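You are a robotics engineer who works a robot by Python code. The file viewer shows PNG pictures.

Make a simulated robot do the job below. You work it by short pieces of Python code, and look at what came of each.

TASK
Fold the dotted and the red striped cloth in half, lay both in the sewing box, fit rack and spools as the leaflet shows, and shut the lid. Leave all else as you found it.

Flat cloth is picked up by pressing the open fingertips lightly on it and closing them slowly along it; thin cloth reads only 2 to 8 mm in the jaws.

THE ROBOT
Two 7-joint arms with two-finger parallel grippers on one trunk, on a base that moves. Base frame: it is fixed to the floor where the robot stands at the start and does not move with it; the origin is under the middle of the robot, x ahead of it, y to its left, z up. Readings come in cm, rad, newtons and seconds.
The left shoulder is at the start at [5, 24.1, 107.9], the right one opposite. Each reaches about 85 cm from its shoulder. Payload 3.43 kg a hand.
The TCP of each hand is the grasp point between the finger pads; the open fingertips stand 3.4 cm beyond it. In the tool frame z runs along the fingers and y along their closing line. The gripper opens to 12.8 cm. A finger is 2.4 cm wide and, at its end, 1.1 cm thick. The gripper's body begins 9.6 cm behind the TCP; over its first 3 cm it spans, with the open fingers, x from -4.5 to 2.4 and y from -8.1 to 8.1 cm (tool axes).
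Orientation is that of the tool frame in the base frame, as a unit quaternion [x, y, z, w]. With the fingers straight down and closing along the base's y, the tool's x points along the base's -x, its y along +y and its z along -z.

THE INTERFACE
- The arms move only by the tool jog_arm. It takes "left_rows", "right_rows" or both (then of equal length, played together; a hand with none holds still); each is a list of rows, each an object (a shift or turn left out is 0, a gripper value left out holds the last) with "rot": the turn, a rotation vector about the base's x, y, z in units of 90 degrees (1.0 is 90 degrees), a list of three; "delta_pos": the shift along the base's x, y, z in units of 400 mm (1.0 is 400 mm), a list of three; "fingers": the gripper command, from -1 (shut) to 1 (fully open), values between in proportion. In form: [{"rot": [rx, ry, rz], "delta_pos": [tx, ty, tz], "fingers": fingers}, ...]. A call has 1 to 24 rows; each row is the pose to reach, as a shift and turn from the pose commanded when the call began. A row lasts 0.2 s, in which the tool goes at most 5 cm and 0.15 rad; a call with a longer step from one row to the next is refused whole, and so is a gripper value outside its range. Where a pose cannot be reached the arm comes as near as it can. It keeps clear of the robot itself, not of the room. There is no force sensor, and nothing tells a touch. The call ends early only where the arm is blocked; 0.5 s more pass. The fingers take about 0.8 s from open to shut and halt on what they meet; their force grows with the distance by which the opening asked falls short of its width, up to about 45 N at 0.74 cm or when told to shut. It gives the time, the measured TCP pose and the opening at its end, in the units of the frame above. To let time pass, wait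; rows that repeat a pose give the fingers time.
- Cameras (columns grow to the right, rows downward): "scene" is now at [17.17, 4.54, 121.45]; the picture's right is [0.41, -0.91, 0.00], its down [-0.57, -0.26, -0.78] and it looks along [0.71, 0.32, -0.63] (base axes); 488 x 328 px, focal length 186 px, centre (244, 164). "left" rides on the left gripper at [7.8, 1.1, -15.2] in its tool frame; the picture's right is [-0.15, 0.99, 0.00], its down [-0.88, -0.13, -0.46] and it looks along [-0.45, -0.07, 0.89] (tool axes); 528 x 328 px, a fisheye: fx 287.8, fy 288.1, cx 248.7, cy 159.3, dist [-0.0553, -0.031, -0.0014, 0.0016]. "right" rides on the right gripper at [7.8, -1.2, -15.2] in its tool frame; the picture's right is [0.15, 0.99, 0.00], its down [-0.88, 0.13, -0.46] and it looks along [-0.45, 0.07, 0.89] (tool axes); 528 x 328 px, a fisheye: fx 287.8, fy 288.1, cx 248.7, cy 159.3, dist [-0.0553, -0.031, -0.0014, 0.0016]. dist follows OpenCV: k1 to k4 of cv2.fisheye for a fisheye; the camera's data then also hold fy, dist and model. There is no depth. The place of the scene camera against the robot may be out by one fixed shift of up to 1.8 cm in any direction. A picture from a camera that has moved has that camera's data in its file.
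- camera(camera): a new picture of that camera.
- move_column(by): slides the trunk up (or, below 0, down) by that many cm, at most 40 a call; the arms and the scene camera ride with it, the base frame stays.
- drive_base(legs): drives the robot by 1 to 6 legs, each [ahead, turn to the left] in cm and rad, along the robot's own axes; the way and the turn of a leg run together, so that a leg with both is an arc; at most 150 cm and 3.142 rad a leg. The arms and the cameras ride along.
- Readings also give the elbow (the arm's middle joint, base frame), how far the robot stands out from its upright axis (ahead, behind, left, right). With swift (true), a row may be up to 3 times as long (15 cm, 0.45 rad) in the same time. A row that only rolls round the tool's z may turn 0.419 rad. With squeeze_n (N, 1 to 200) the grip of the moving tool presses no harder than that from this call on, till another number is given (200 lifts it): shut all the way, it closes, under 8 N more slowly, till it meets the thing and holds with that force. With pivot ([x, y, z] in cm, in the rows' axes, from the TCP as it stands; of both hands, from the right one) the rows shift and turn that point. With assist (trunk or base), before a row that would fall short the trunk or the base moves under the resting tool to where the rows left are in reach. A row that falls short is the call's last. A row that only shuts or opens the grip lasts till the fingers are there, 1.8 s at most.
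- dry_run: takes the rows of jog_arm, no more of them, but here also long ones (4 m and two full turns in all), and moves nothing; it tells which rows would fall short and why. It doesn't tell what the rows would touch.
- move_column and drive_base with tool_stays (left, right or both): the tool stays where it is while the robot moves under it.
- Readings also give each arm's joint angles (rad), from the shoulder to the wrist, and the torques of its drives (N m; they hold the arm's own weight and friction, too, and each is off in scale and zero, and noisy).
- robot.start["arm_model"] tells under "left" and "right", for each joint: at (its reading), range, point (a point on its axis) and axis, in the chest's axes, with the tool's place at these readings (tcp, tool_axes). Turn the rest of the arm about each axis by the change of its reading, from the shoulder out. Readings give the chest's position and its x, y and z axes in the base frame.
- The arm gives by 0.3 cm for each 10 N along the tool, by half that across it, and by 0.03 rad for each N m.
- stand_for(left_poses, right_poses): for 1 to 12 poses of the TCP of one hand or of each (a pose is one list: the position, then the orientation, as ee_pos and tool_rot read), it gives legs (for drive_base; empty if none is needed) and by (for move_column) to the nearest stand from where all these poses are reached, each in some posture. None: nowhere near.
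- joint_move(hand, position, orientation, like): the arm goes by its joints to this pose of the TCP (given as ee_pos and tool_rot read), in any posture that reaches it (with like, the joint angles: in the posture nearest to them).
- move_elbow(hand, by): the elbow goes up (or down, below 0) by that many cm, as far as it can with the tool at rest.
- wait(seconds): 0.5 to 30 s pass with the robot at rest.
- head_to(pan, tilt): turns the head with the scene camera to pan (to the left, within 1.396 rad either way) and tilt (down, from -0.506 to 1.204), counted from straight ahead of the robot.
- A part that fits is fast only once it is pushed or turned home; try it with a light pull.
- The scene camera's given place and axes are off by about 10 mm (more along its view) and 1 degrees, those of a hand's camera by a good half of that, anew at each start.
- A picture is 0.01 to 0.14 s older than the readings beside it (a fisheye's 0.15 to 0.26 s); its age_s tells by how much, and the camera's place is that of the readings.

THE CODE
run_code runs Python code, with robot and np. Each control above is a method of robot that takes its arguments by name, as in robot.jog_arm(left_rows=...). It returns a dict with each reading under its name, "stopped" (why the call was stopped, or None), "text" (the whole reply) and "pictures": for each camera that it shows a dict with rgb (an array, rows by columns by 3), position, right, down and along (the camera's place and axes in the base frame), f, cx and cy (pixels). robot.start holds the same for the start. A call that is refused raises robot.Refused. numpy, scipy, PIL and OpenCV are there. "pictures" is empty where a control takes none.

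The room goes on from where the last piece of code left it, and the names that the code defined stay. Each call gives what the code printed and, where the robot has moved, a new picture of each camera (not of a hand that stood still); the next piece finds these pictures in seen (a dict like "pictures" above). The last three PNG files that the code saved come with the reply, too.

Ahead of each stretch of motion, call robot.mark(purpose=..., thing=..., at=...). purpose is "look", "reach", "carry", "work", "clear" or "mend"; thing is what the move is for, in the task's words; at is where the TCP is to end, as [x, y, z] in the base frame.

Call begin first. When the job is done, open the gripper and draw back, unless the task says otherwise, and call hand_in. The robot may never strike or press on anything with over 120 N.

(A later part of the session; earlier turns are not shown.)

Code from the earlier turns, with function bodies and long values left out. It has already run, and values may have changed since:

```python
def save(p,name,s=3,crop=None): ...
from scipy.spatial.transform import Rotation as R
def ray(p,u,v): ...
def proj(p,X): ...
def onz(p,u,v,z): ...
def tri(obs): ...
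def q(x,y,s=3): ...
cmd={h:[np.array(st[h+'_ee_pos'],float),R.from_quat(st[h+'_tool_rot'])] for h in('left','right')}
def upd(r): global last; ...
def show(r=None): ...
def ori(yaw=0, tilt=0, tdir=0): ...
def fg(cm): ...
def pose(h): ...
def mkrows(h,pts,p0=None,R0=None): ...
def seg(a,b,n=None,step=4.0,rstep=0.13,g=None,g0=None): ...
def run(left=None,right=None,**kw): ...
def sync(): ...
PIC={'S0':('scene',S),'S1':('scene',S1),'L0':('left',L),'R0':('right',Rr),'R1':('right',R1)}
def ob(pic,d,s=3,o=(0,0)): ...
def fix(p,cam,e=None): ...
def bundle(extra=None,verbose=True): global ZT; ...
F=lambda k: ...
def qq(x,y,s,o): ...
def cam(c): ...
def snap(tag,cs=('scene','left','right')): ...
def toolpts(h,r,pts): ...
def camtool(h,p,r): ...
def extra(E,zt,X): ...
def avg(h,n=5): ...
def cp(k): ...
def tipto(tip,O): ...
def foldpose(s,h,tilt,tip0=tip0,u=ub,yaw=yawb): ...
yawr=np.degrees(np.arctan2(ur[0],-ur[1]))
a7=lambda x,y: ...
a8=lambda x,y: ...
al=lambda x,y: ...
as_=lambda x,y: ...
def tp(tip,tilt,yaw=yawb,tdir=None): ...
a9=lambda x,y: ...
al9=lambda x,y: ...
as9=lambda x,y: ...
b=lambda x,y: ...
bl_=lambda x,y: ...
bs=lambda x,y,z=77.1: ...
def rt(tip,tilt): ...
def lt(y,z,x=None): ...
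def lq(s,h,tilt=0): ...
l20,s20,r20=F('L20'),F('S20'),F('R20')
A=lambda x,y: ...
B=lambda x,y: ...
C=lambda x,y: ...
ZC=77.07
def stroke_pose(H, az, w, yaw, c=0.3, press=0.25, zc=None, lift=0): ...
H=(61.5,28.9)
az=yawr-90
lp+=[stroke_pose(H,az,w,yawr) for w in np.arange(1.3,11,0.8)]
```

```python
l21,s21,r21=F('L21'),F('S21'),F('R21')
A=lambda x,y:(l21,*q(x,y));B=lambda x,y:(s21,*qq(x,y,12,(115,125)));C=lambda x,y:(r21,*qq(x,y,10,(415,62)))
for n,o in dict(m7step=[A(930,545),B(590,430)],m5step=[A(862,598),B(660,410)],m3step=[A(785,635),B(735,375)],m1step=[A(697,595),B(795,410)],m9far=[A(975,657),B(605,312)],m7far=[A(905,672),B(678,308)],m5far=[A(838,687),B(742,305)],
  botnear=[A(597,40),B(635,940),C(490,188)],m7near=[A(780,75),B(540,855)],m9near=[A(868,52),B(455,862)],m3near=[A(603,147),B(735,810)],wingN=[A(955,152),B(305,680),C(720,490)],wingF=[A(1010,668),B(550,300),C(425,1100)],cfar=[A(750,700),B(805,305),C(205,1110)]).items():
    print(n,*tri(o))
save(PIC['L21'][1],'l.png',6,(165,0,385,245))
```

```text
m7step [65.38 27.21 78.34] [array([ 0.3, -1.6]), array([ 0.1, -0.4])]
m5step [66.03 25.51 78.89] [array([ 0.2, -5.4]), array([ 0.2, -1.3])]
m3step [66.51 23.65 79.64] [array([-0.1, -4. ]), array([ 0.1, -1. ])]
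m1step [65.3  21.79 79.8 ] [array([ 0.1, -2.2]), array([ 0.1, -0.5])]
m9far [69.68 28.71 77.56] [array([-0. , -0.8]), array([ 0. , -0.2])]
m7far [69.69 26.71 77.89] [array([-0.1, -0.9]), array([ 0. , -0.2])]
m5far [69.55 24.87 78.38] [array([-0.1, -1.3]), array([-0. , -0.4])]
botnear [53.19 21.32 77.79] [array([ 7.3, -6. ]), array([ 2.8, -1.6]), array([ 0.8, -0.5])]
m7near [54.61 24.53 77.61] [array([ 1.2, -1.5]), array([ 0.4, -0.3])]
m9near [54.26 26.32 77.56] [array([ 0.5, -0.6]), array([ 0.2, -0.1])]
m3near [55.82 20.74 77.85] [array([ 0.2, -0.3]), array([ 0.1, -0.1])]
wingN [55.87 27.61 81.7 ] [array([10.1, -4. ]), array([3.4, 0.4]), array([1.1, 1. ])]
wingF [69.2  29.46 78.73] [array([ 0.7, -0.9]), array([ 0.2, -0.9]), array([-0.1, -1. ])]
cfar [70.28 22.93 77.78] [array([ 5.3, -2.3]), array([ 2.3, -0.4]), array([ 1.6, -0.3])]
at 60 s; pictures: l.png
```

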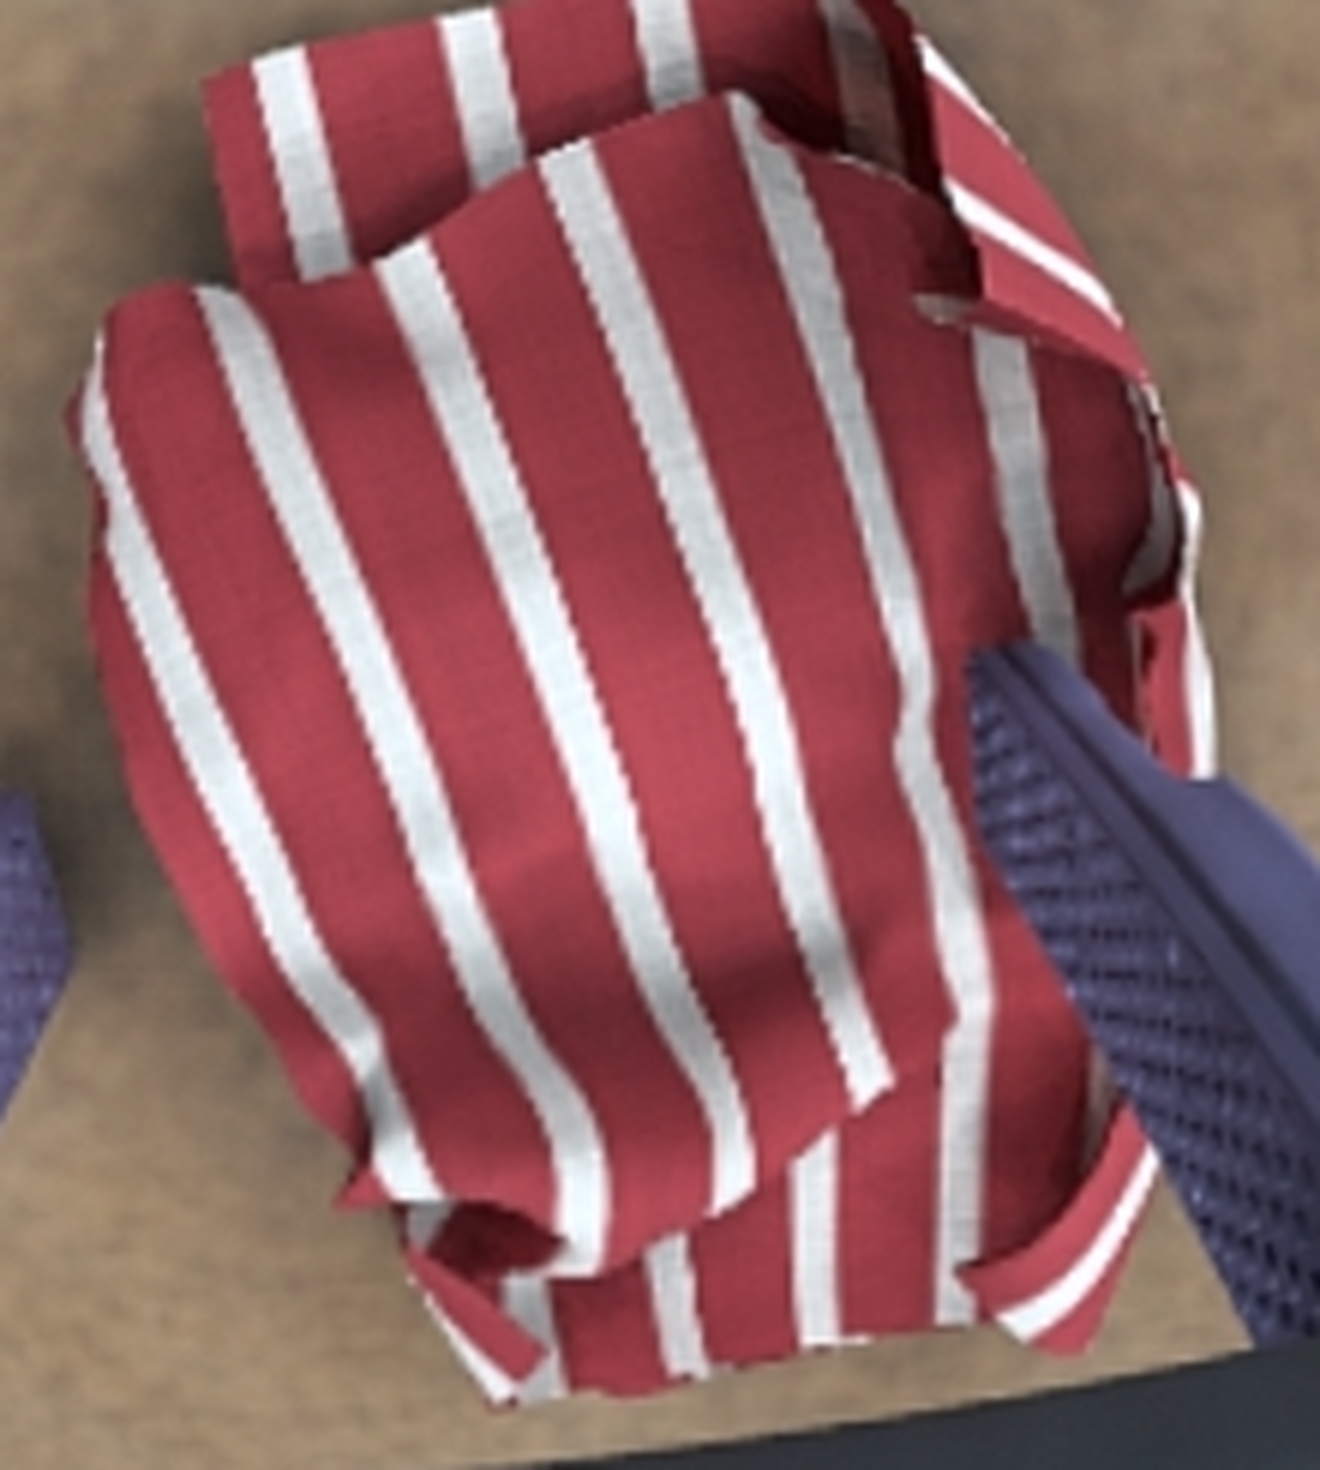

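```python
def travel(h,to,ztop,w0,w1,n=None,up=1.0):
    # smooth hop: rise, turn and cross over, sink to 'to' (pos,R)
    p0,R0=cmd[h];p1,R1=to[0],to[1]
    rv=(R1*R0.inv()).as_rotvec();ang=np.linalg.norm(rv);dist=np.linalg.norm((p1-p0)[:2])
    n=n or max(3,int(np.ceil(max(ang/0.14,dist/3.5))))
    out=[(p0+[0,0,min(1.2,(ztop-p0[2])*.4)],R0,w0),(p0+[0,0,(ztop-p0[2])*.8],R0,w0)] if ztop>p0[2]+0.5 else []
    for i in range(1,n+1):
        t=i/n;p=p0+(p1-p0)*t;p[2]=ztop if i<n else (ztop*0.7+p1[2]*0.3)
        out.append((p,R.from_rotvec(rv*t)*R0,w0+(w1-w0)*min(1,t*1.2)))
    dz=out[-1][0][2]-p1[2]
    if dz>2: out.append((p1+[0,0,dz*.5],R1,w1))
    out+=[(p1+[0,0,.5],R1,w1),(p1,R1,w1)]
    return out
H=(68.9,25.4);az=195;yw=105
s0=stroke_pose(H,az,0,yw)
lp=travel('left',s0,85.6,10.9,0)+[s0]+[stroke_pose(H,az,w,yw) for w in np.arange(0.8,12.81,0.8)]
d=robot.dry_run(left_rows=mkrows('left',lp[:24]));print(d['text'],len(lp))
robot.mark(purpose='mend',thing='red striped cloth',at=lp[-1][0].tolist())
run(left=lp);show();print(cmd['left'][0])
snap('22');save(PIC['L22'][1],'l.png',3);save(PIC['S22'][1],'s.png',12,(115,125,215,215));save(PIC['R22'][1],'r.png',10,(415,62,505,182))
```

```text
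every row is in reach 35
t 68.2 stopped None base [18.12, -0.01, 0.001] chest [17.89, -0.03, 107.58]
left [62.25, 23.79, 80.62] z [-0.01 -0.   -1.  ] y [-0.96 -0.26  0.01] open 12.8 q [1.909, 0.826, -2.121, 1.864, -1.424, 1.227, -0.356] elb [44.35, 45.7, 113.95] tq [8.77, -0.2, 4.19, 1.14, 0.61, 0.12, 0.17]
right [64.14, -16.29, 88.01] z [-0.02  0.27 -0.96] y [-0.06  0.96  0.27] open 2.99 q [1.669, 0.831, -1.604, 1.768, -1.318, 1.391, -2.283] elb [45.25, -45.73, 109.86] tq [13.5, 0.22, 6.83, 0.29, 0.2, -0.23, 0.1]
[62.26 23.62 80.38]
at 68 s; pictures: scene, left, l.png, s.png, r.png
```

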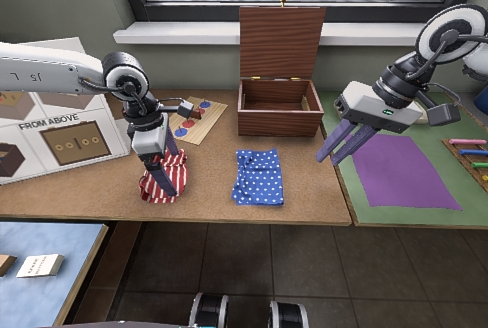

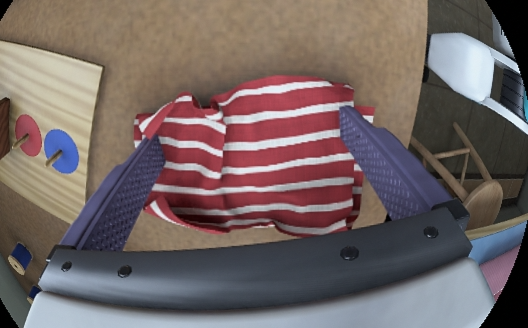

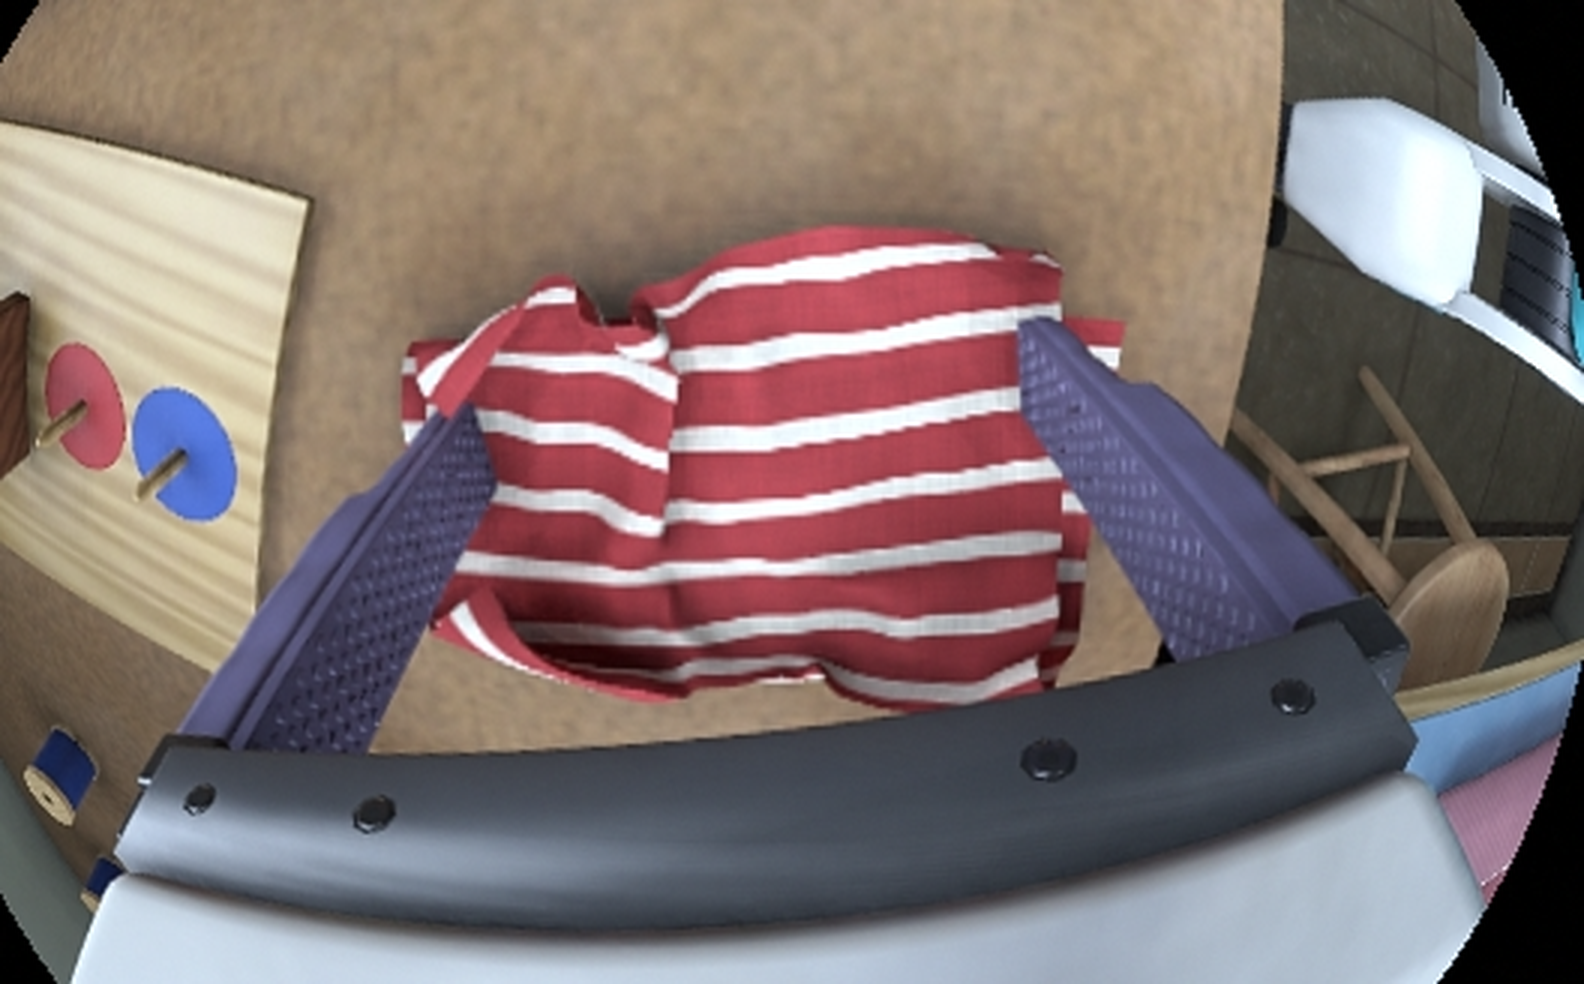

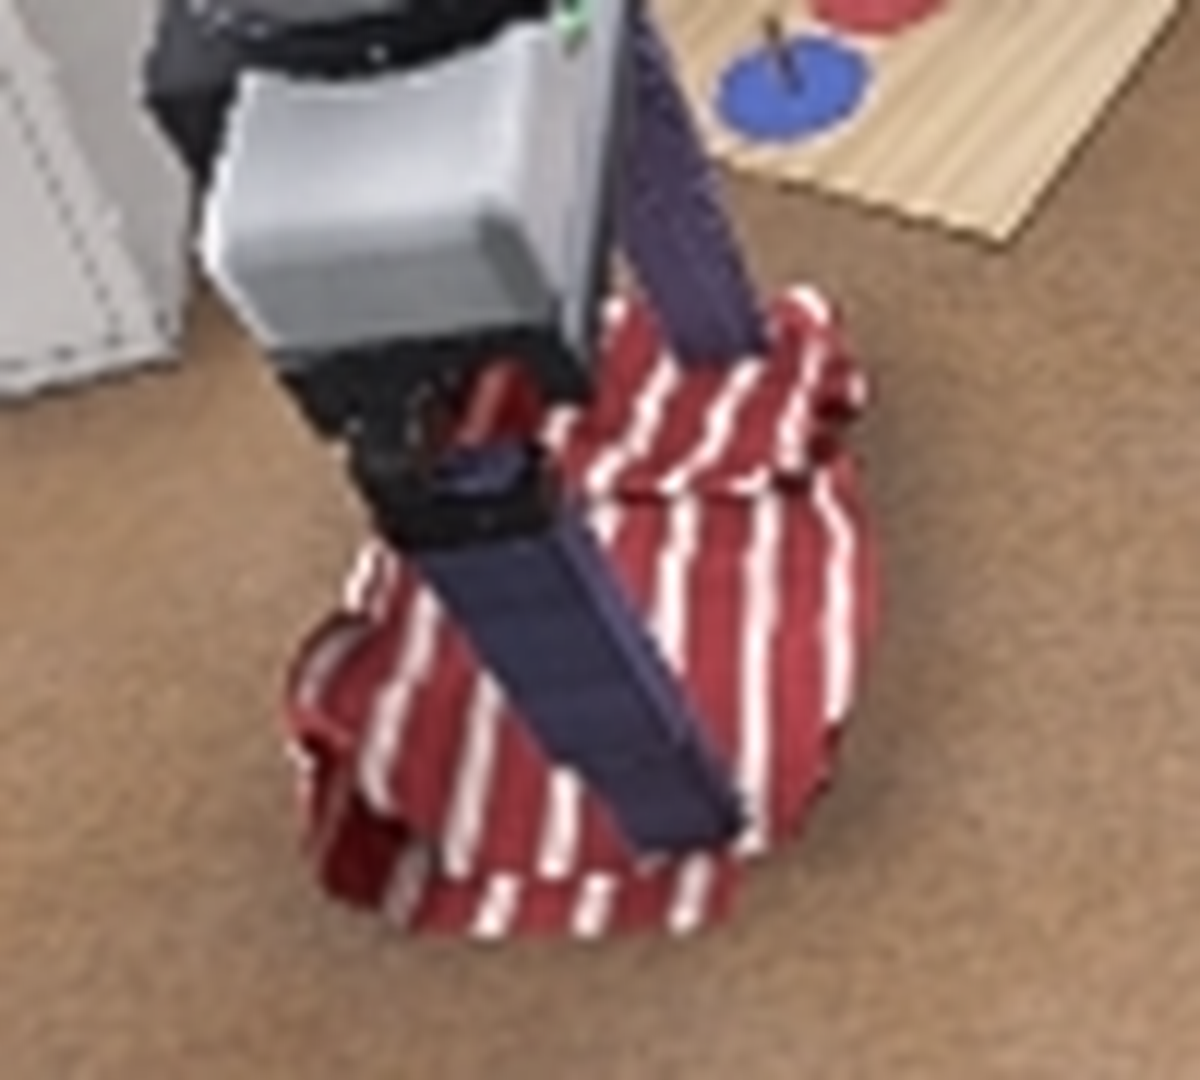

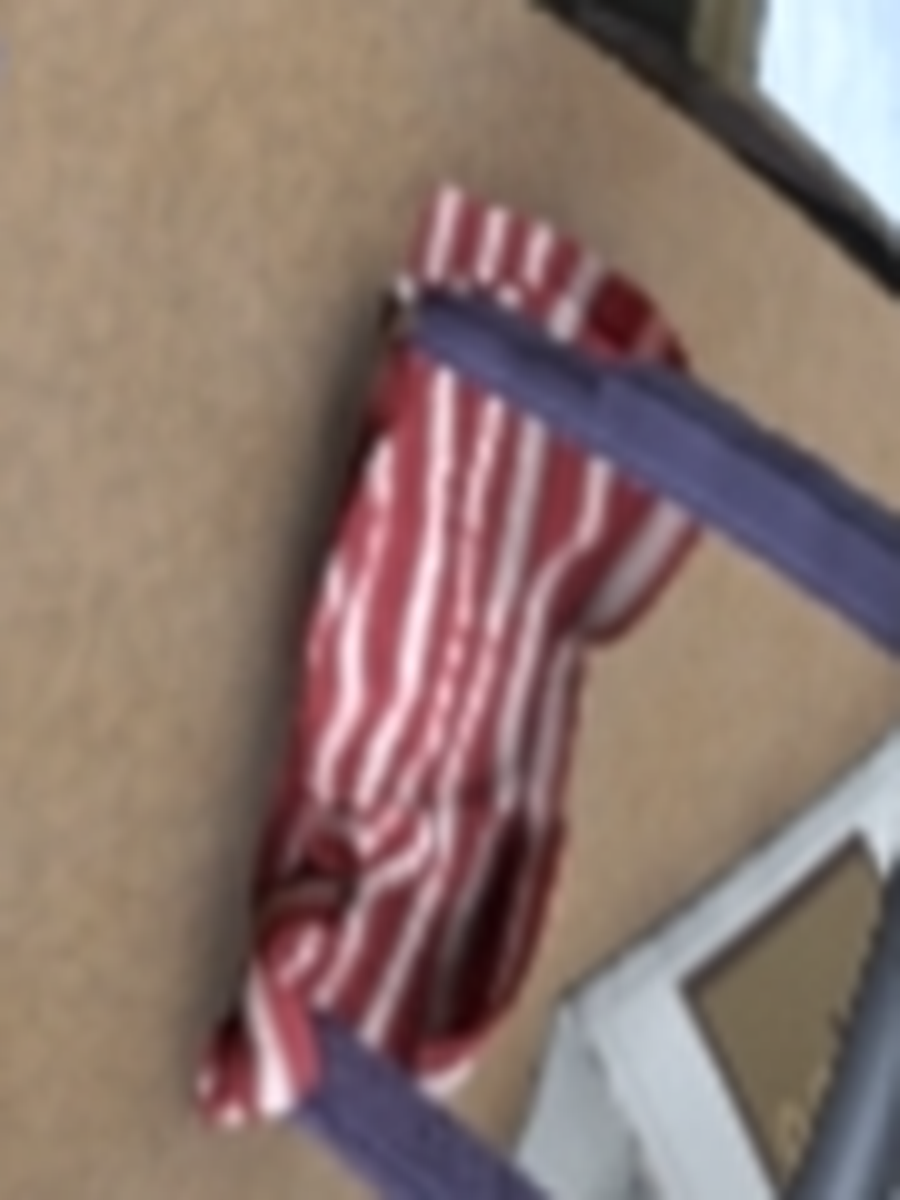

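```python
H=(68.9,25.4)
lp=[stroke_pose(H,195,12.8,105,lift=1.0),stroke_pose(H,197,10.5,107,lift=2.0),stroke_pose(H,200,8,110,lift=2.2),stroke_pose(H,203,6,113,lift=2.0),stroke_pose(H,203,5,113,lift=1.2),stroke_pose(H,203,5,113,c=0,lift=.5),stroke_pose(H,203,5,113,c=0,press=0.35),stroke_pose(H,203,5,113,c=0,press=0.35)]
lp+=[stroke_pose(H,203,w,113,c=0,press=0.35) for w in np.arange(5.6,9.3,0.6)]
robot.mark(purpose='mend',thing='red striped cloth',at=lp[-1][0].tolist())
run(left=lp);show();print(cmd['left'][0])
snap('23');save(PIC['L23'][1],'l.png',3);save(PIC['S23'][1],'s.png',12,(115,125,215,215));save(PIC['R23'][1],'r.png',10,(415,62,505,182))
```

```text
t 71.8 stopped None base [18.12, -0.01, 0.001] chest [18.01, -0.08, 107.76]
left [64.15, 23.4, 80.56] z [ 0. -0. -1.] y [-0.92 -0.39 -0.  ] open 9.18 q [1.888, 0.782, -2.114, 1.782, -1.405, 1.218, -0.258] elb [45.4, 44.44, 113.96] tq [8.19, -0.87, 3.33, 1.24, 0.56, 0.06, 0.15]
right [64.13, -16.29, 88.02] z [-0.02  0.27 -0.96] y [-0.06  0.96  0.27] open 2.99 q [1.665, 0.831, -1.606, 1.768, -1.321, 1.388, -2.283] elb [44.84, -45.71, 109.78] tq [13.45, 0.16, 6.58, 0.39, 0.2, -0.24, 0.11]
[64.16 23.39 80.12]
at 72 s; pictures: scene, left, l.png, s.png, r.png
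```

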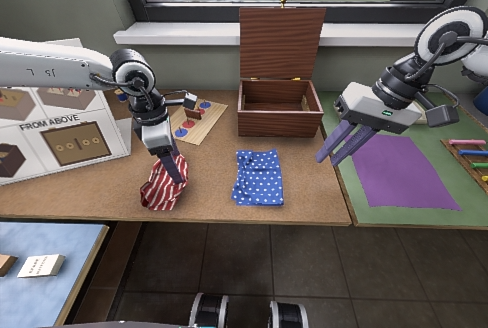

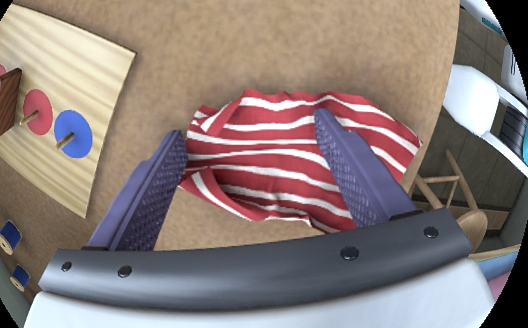

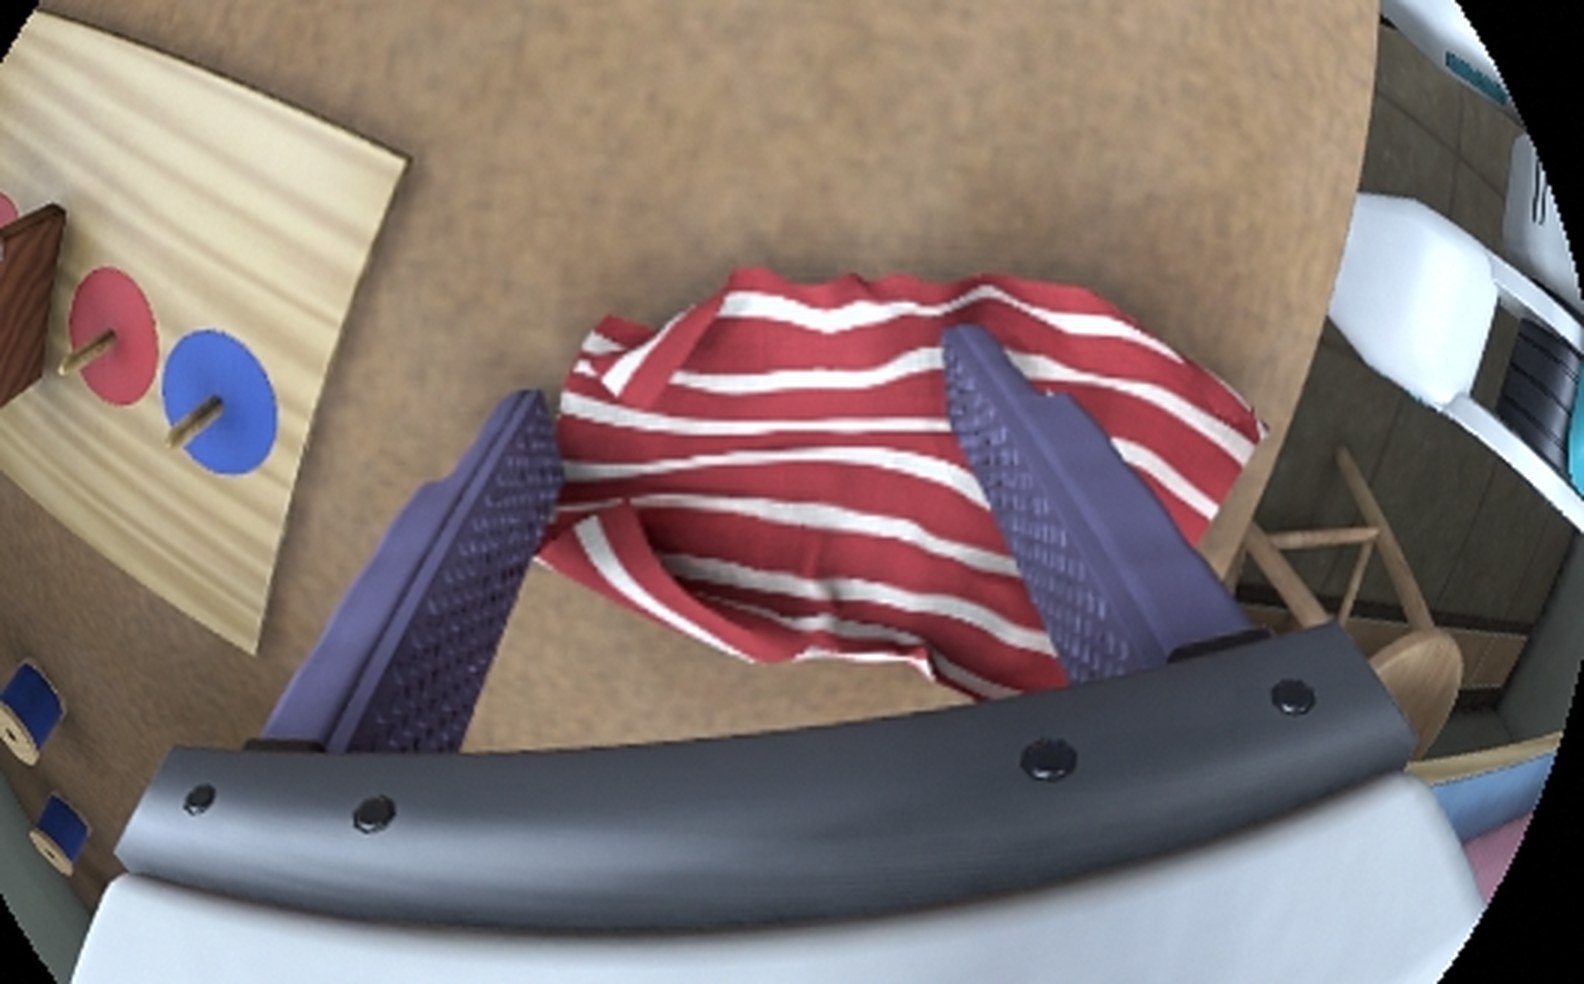

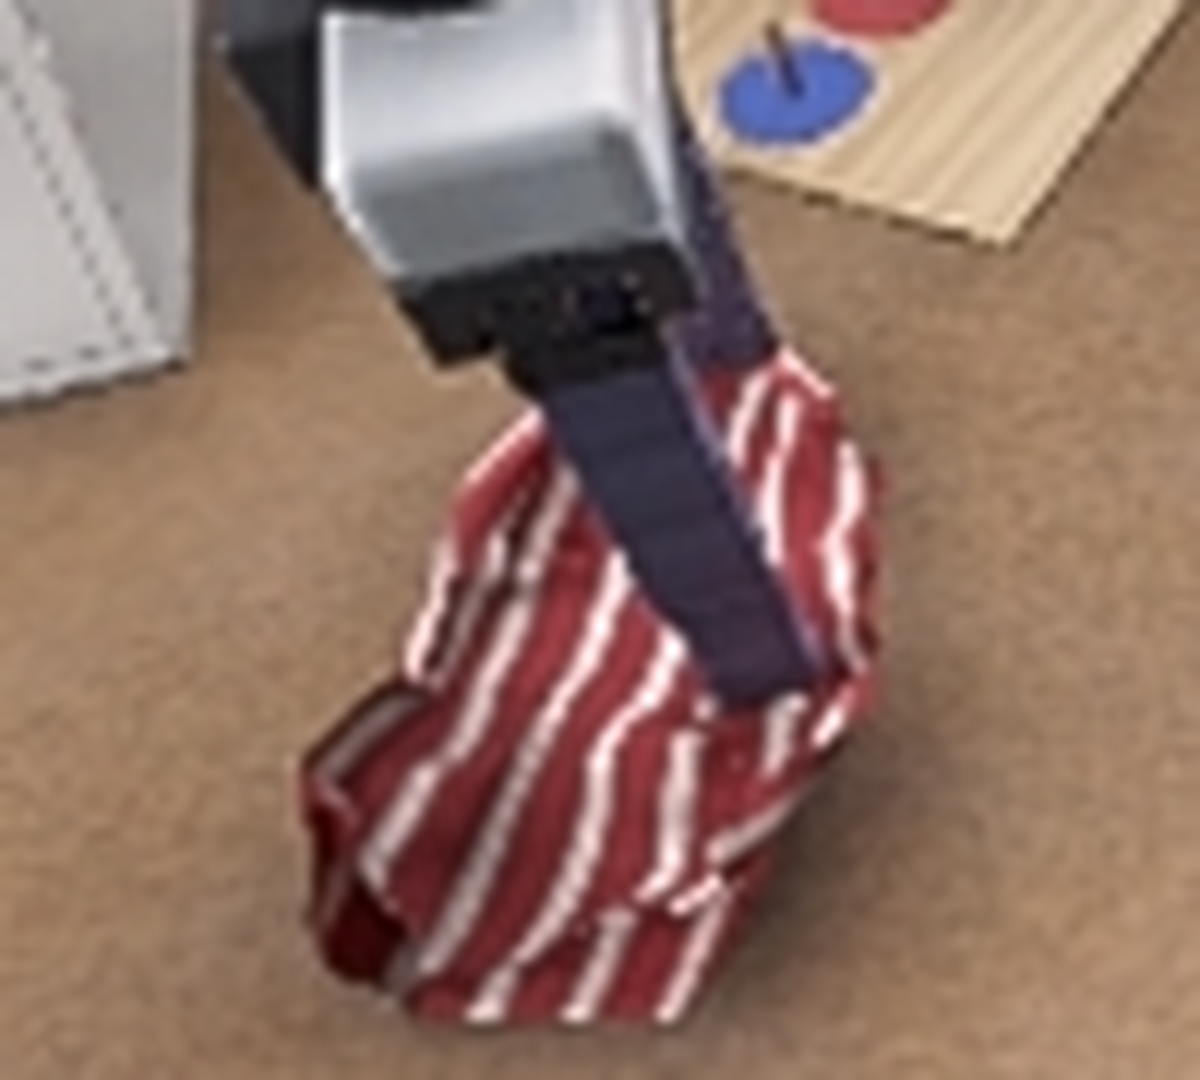

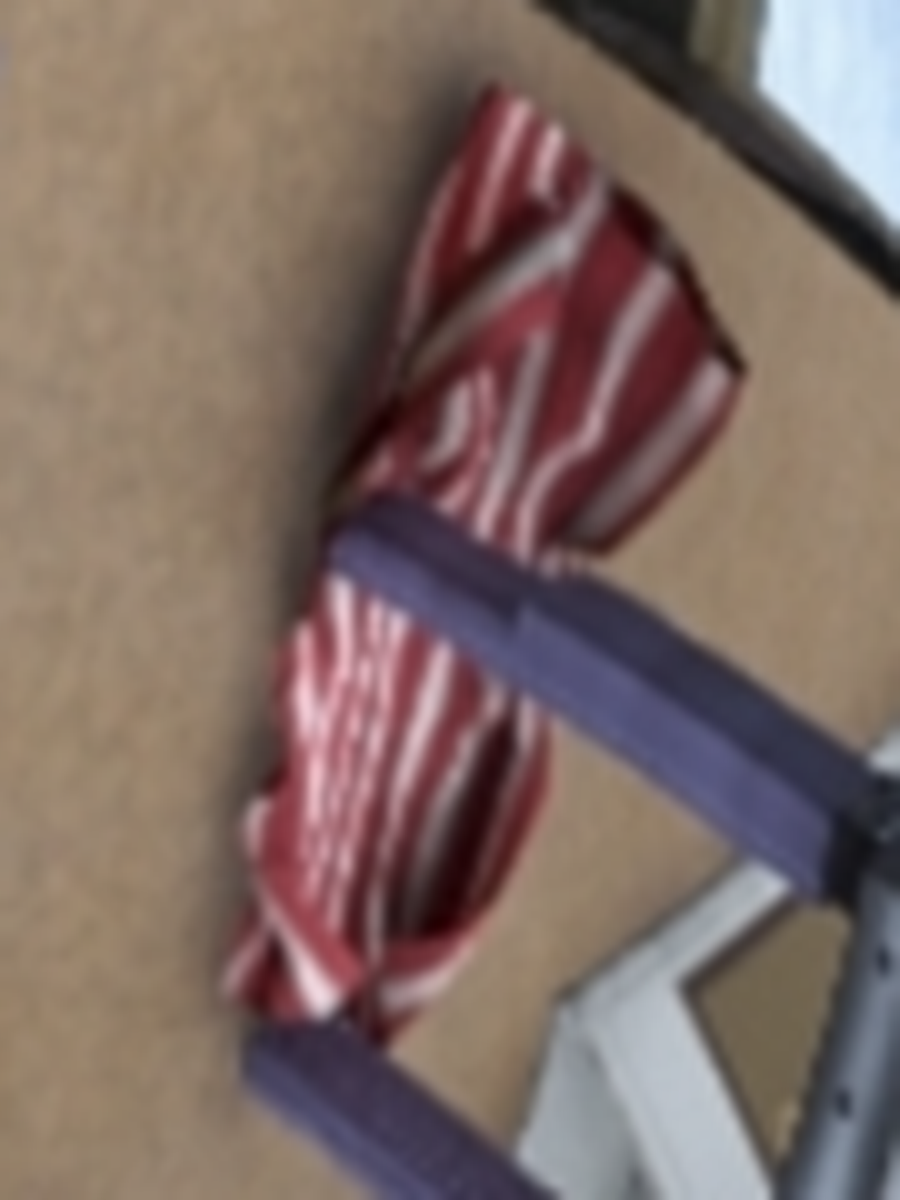

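```python
p0,R0=cmd['left']
lp=[(p0+[0,0,1.2],R0,9.2),(p0+[-.3,0.2,3.5],R0,9.2)]+seg((p0+[-.3,.2,3.5],R0),([60.5,26,88],ori(94)),n=3,g=9.2)
robot.mark(purpose='mend',thing='red striped cloth',at=lp[-1][0].tolist())
run(left=lp);show();print(cmd['left'][0])
snap('24');save(PIC['L24'][1],'l.png',6,(130,10,390,230));save(PIC['S24'][1],'s.png',12,(115,125,215,215));save(PIC['R24'][1],'r.png',10,(415,62,505,182))
```

```text
t 73.3 stopped None base [18.12, -0.01, 0.001] chest [17.97, -0.01, 107.61]
left [60.44, 26.12, 88.03] z [ 0.  0. -1.] y [-1.   -0.07 -0.  ] open 9.22 q [2.077, 0.949, -2.066, 1.95, -1.332, 1.4, -0.59] elb [40.42, 48.17, 116.42] tq [9.98, -2.24, 5.82, -1.37, 0.07, 0.02, 0.18]
right [64.27, -16.56, 87.84] z [-0.02  0.27 -0.96] y [-0.06  0.96  0.27] open 2.99 q [1.667, 0.831, -1.604, 1.768, -1.319, 1.389, -2.283] elb [44.84, -45.71, 109.78] tq [13.39, 0.12, 6.7, 0.49, 0.2, -0.19, 0.14]
[60.5 26.  88. ]
at 73 s; pictures: scene, left, l.png, s.png, r.png
```

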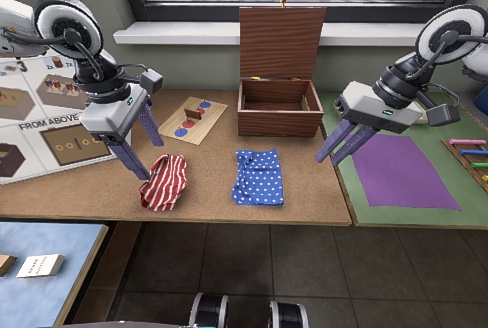

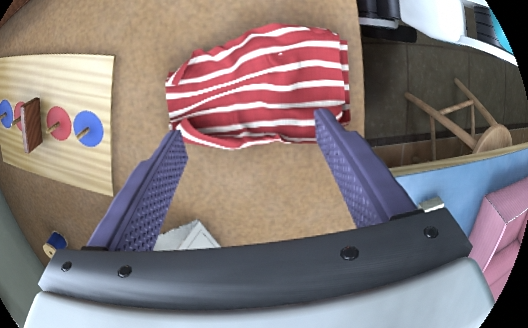

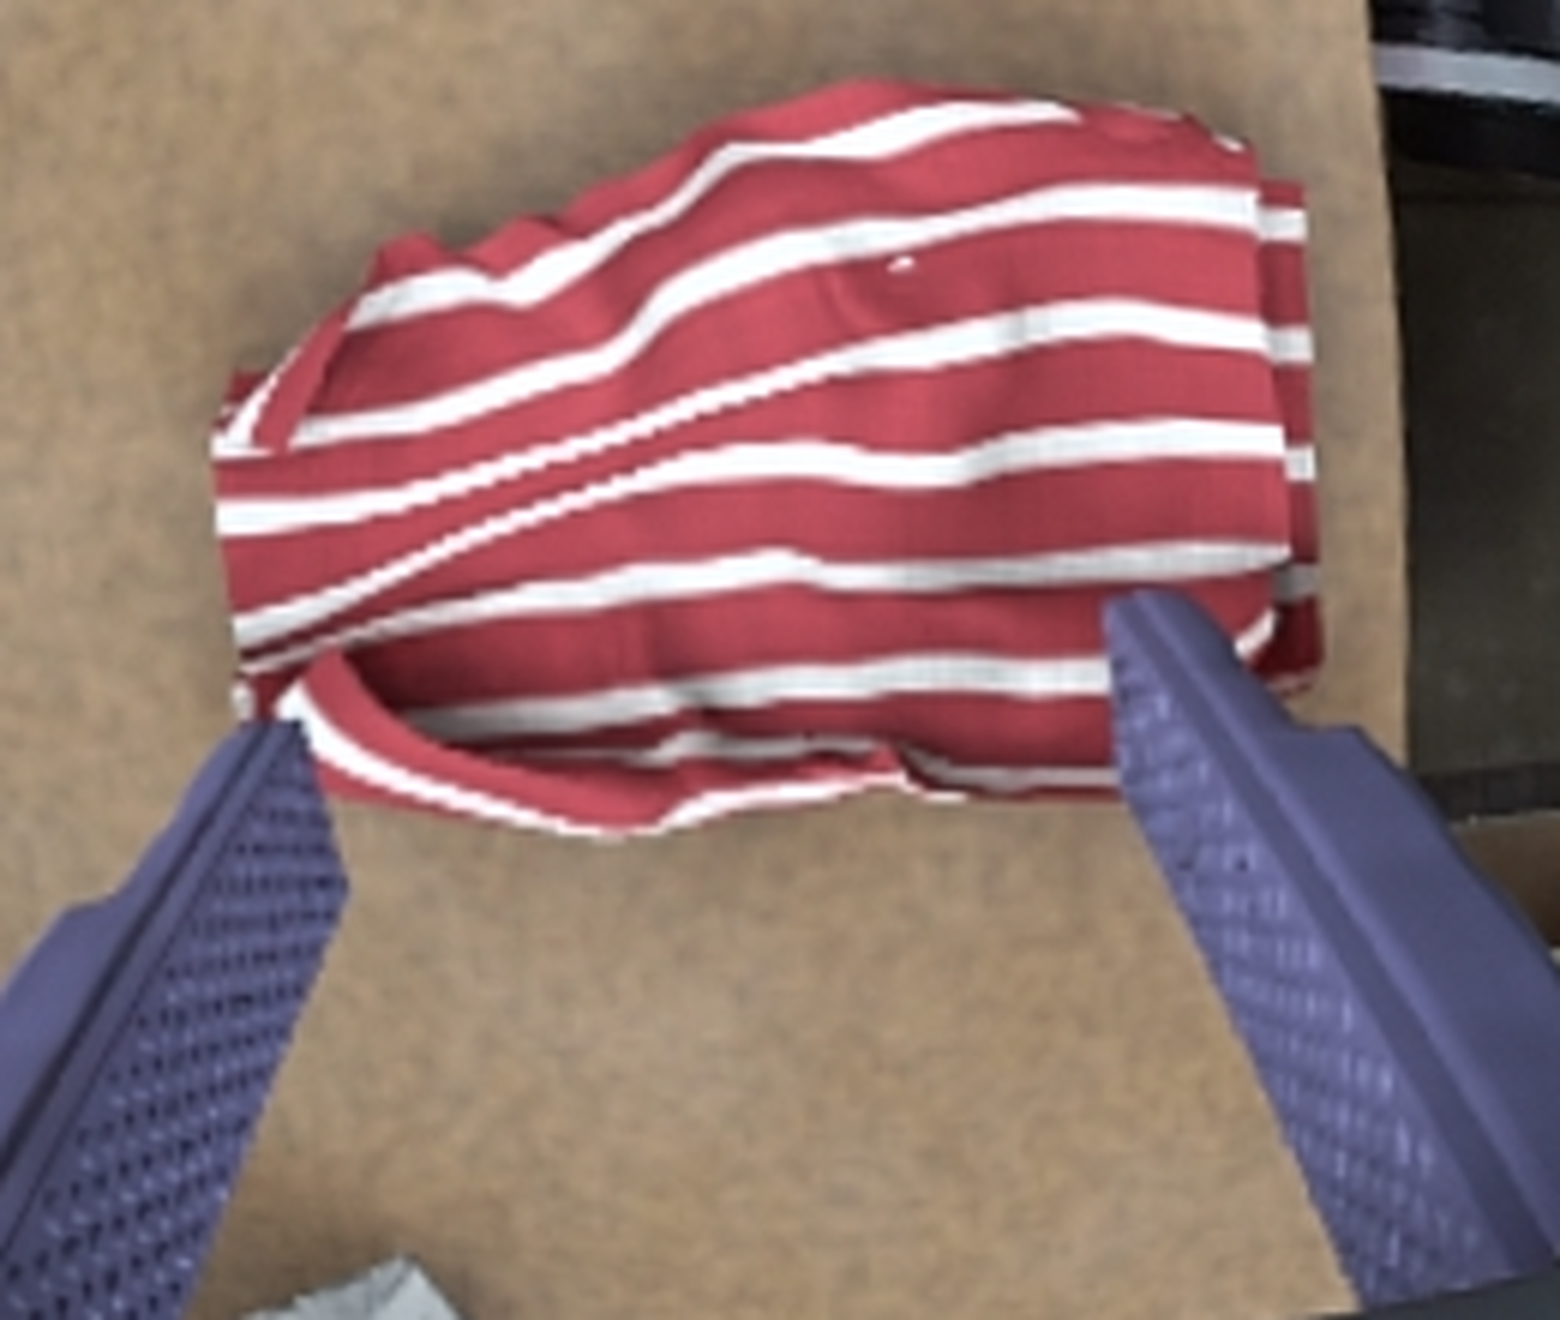

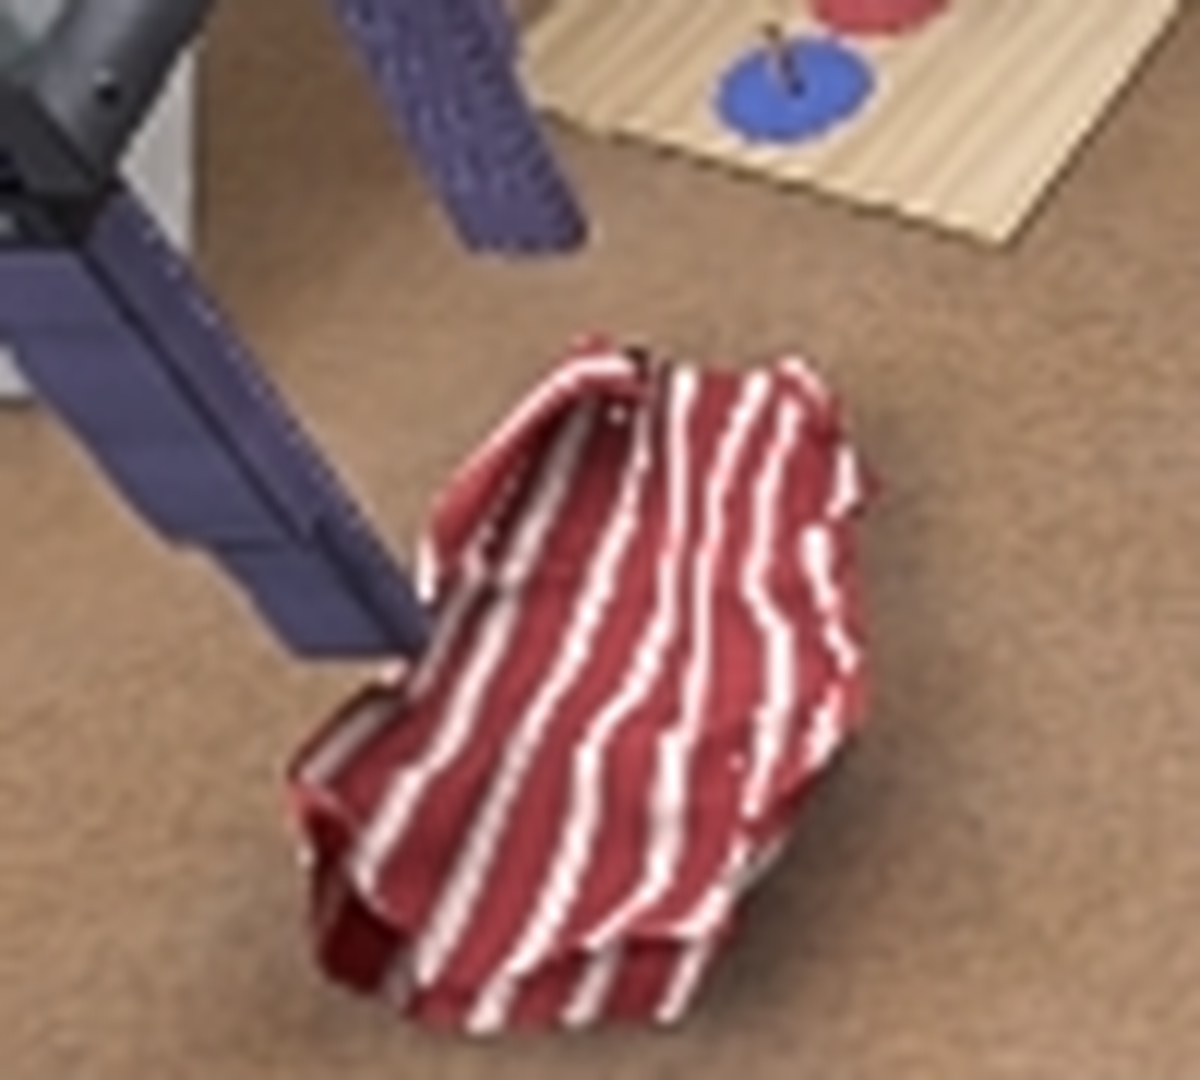

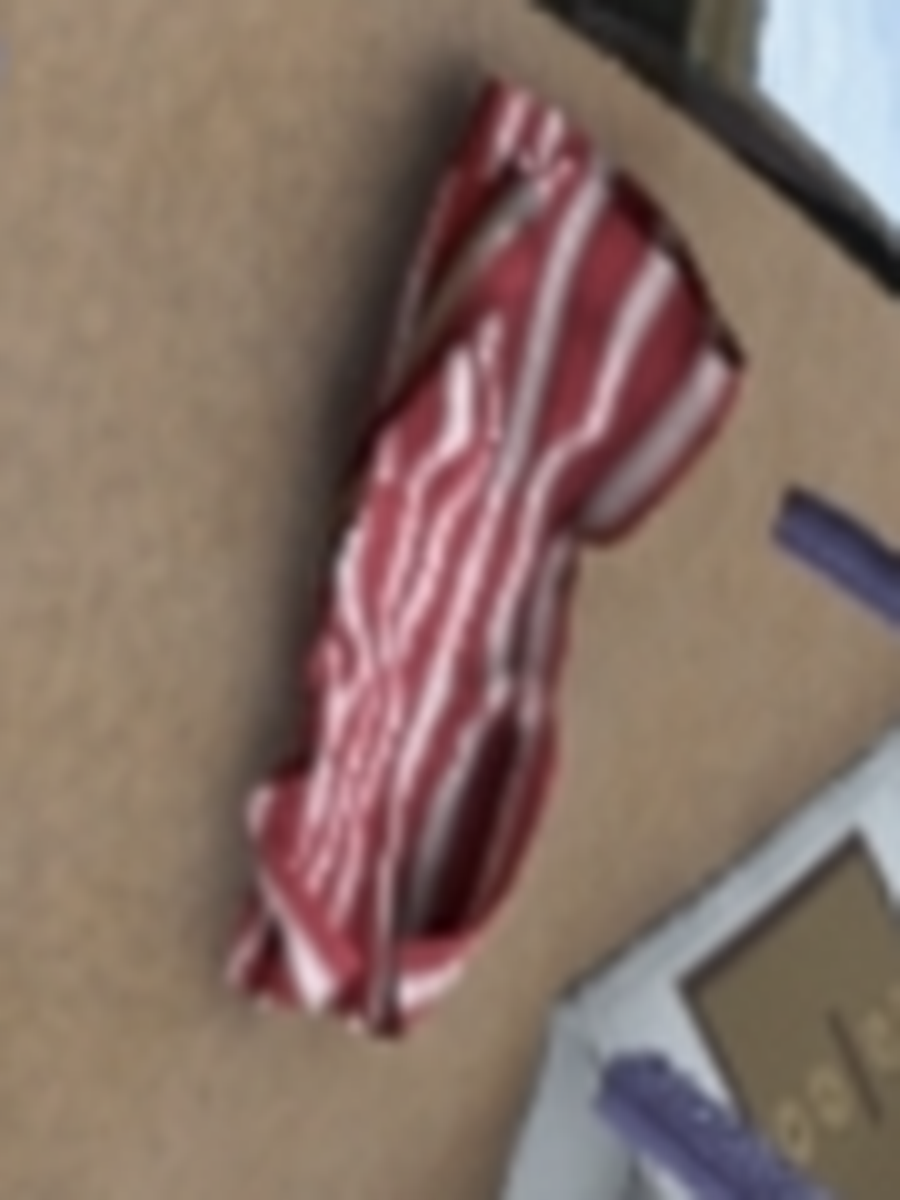

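```python
l,s_,r_=F('L24'),F('S24'),F('R24')
A=lambda x,y:(l,*qq(x,y,6,(130,10)));B=lambda x,y:(s_,*qq(x,y,12,(115,125)));C=lambda x,y:(r_,*qq(x,y,10,(415,62)))
for n,o in dict(m5far=[A(216,517),B(760,372)],m7far=[A(235,632),B(683,370)],wingF=[A(335,655),B(610,392),C(385,965)],topfar=[A(270,448),B(795,362),C(335,1000)],botfar=[A(235,372),C(225,990)],ridge=[A(885,755),B(425,600),C(580,525)],
   botnear=[A(1303,182),B(650,1020),C(492,80)],m3near=[A(1257,215),B(700,925)],m5near=[A(1268,340),B(590,940)],m7near=[A(1284,442),B(500,985)],m9near=[A(1288,553),B(425,980)],wingN=[B(292,780),C(745,365)],freemid=[A(860,78),B(865,700)]).items():
    print(n,*tri(o))
for x in (240,400,600,800,1000,1200): print([onz(*A(x,y),77.6)[:2] for y in (250,450,650)])
```

```text
m5far [68.4  24.44 77.1 ] [array([-0.2, -0.2]), array([-0.1,  0. ])]
m7far [68.48 26.49 76.89] [array([-0.1, -0.1]), array([-0.,  0.])]
wingF [66.88 27.09 77.8 ] [array([-2.5,  3.2]), array([1.3, 0.2]), array([ 0.7, -1.6])]
topfar [67.12 22.85 79.07] [array([-4.8, -2. ]), array([-1. ,  0.2]), array([ 0.2, -1.8])]
botfar [68.01 22.13 77.14] [array([-3.4,  0.4]), array([ 0.4, -1.9])]
ridge [58.51 28.32 78.96] [array([-4.3, -4. ]), array([-0.5,  4.2]), array([2.5, 4.9])]
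botnear [51.3  20.6  77.73] [array([-1.4,  3.5]), array([ 1.9, -0.5]), array([ 0.9, -1.6])]
m3near [52.51 20.39 79.08] [array([-2.1, -3.5]), array([-1.5,  0.4])]
m5near [52.21 22.45 78.77] [array([-1. , -1.8]), array([-0.8,  0.1])]
m7near [51.59 24.35 77.73] [array([-0.3, -0.7]), array([-0.3,  0. ])]
m9near [51.55 26.05 77.7 ] [array([-0.8, -1.8]), array([-0.9,  0.1])]
wingN [53.66 27.81 81.35] [array([0.3, 1.1]), array([0.4, 1.4])]
freemid [57.99 18.44 79.03] [array([-1.5, -1.8]), array([-0.8,  0.3])]
[array([67.18, 20.18]), array([67.64, 23.33]), array([68.2, 26.6])]
[array([64.71, 20.57]), array([65.1 , 23.67]), array([65.56, 26.88])]
[array([61.76, 20.93]), array([62.06, 24.  ]), array([62.4 , 27.19])]
[array([58.85, 21.18]), array([59.08, 24.25]), array([59.3 , 27.45])]
[array([55.9 , 21.33]), array([56.05, 24.43]), array([56.16, 27.66])]
[array([52.82, 21.38]), array([52.9 , 24.55]), array([52.89, 27.84])]
at 73 s; pictures: none, as the robot has not moved
```

```python
def two_way(C0,yaw,wa,wb,c=0.22,press=0.28,zc=None):
    # start shut at C0; +y(tool) finger strokes by wa, then holds while the other strokes to opening wb
    az=yaw+90;d=np.array([np.cos(np.radians(az)),np.sin(np.radians(az))])
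    HA=np.array(C0)-d*0.55;HB=HA+d*(wa+1.1)
    rows=[stroke_pose(HA,az,0,yaw,c,press,zc)]
    rows+=[stroke_pose(HA,az,w,yaw,c,press,zc) for w in np.linspace(0,wa,int(np.ceil(wa/.85))+1)[1:]]
    rows+=[stroke_pose(HB,az+180,wa,yaw,c,press,zc)]
    rows+=[stroke_pose(HB,az+180,w,yaw,c,press,zc) for w in np.linspace(wa,wb,int(np.ceil((wb-wa)/.85))+1)[1:]]
    return rows
st_=two_way((65.7,25.2),2,5.6,12.4)
lp=travel('left',st_[0],85.5,9.2,0)
lp=[(p+[0,0,2.5*max(0,1-i/6)],O,w) for i,(p,O,w) in enumerate(lp)]
robot.mark(purpose='mend',thing='red striped cloth',at=st_[-1][0].tolist())
run(left=lp);run(left=st_);show();print(cmd['left'][0])
snap('25');save(PIC['L25'][1],'l.png',3);save(PIC['S25'][1],'s.png',12,(115,125,215,215));save(PIC['R25'][1],'r.png',10,(415,62,505,182))
```

```text
t 80.6 stopped None base [18.12, -0.01, 0.001] chest [17.92, -0.08, 107.68]
left [65.79, 24.89, 80.56] z [ 0. -0. -1.] y [-0.03  1.   -0.  ] open 12.38 q [1.803, 0.819, -1.998, 1.717, -1.443, 1.292, -2.258] elb [45.28, 45.27, 112.16] tq [10.21, -0.91, 5.77, 0.81, 0.38, -0.75, 0.12]
right [64.04, -16.5, 87.94] z [-0.02  0.27 -0.96] y [-0.06  0.96  0.27] open 2.99 q [1.667, 0.831, -1.604, 1.768, -1.319, 1.389, -2.283] elb [44.84, -45.71, 109.78] tq [13.36, 0.35, 6.69, 0.43, 0.22, -0.24, 0.11]
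[65.72 24.66 80.31]
at 81 s; pictures: scene, left, l.png, s.png, r.png
```

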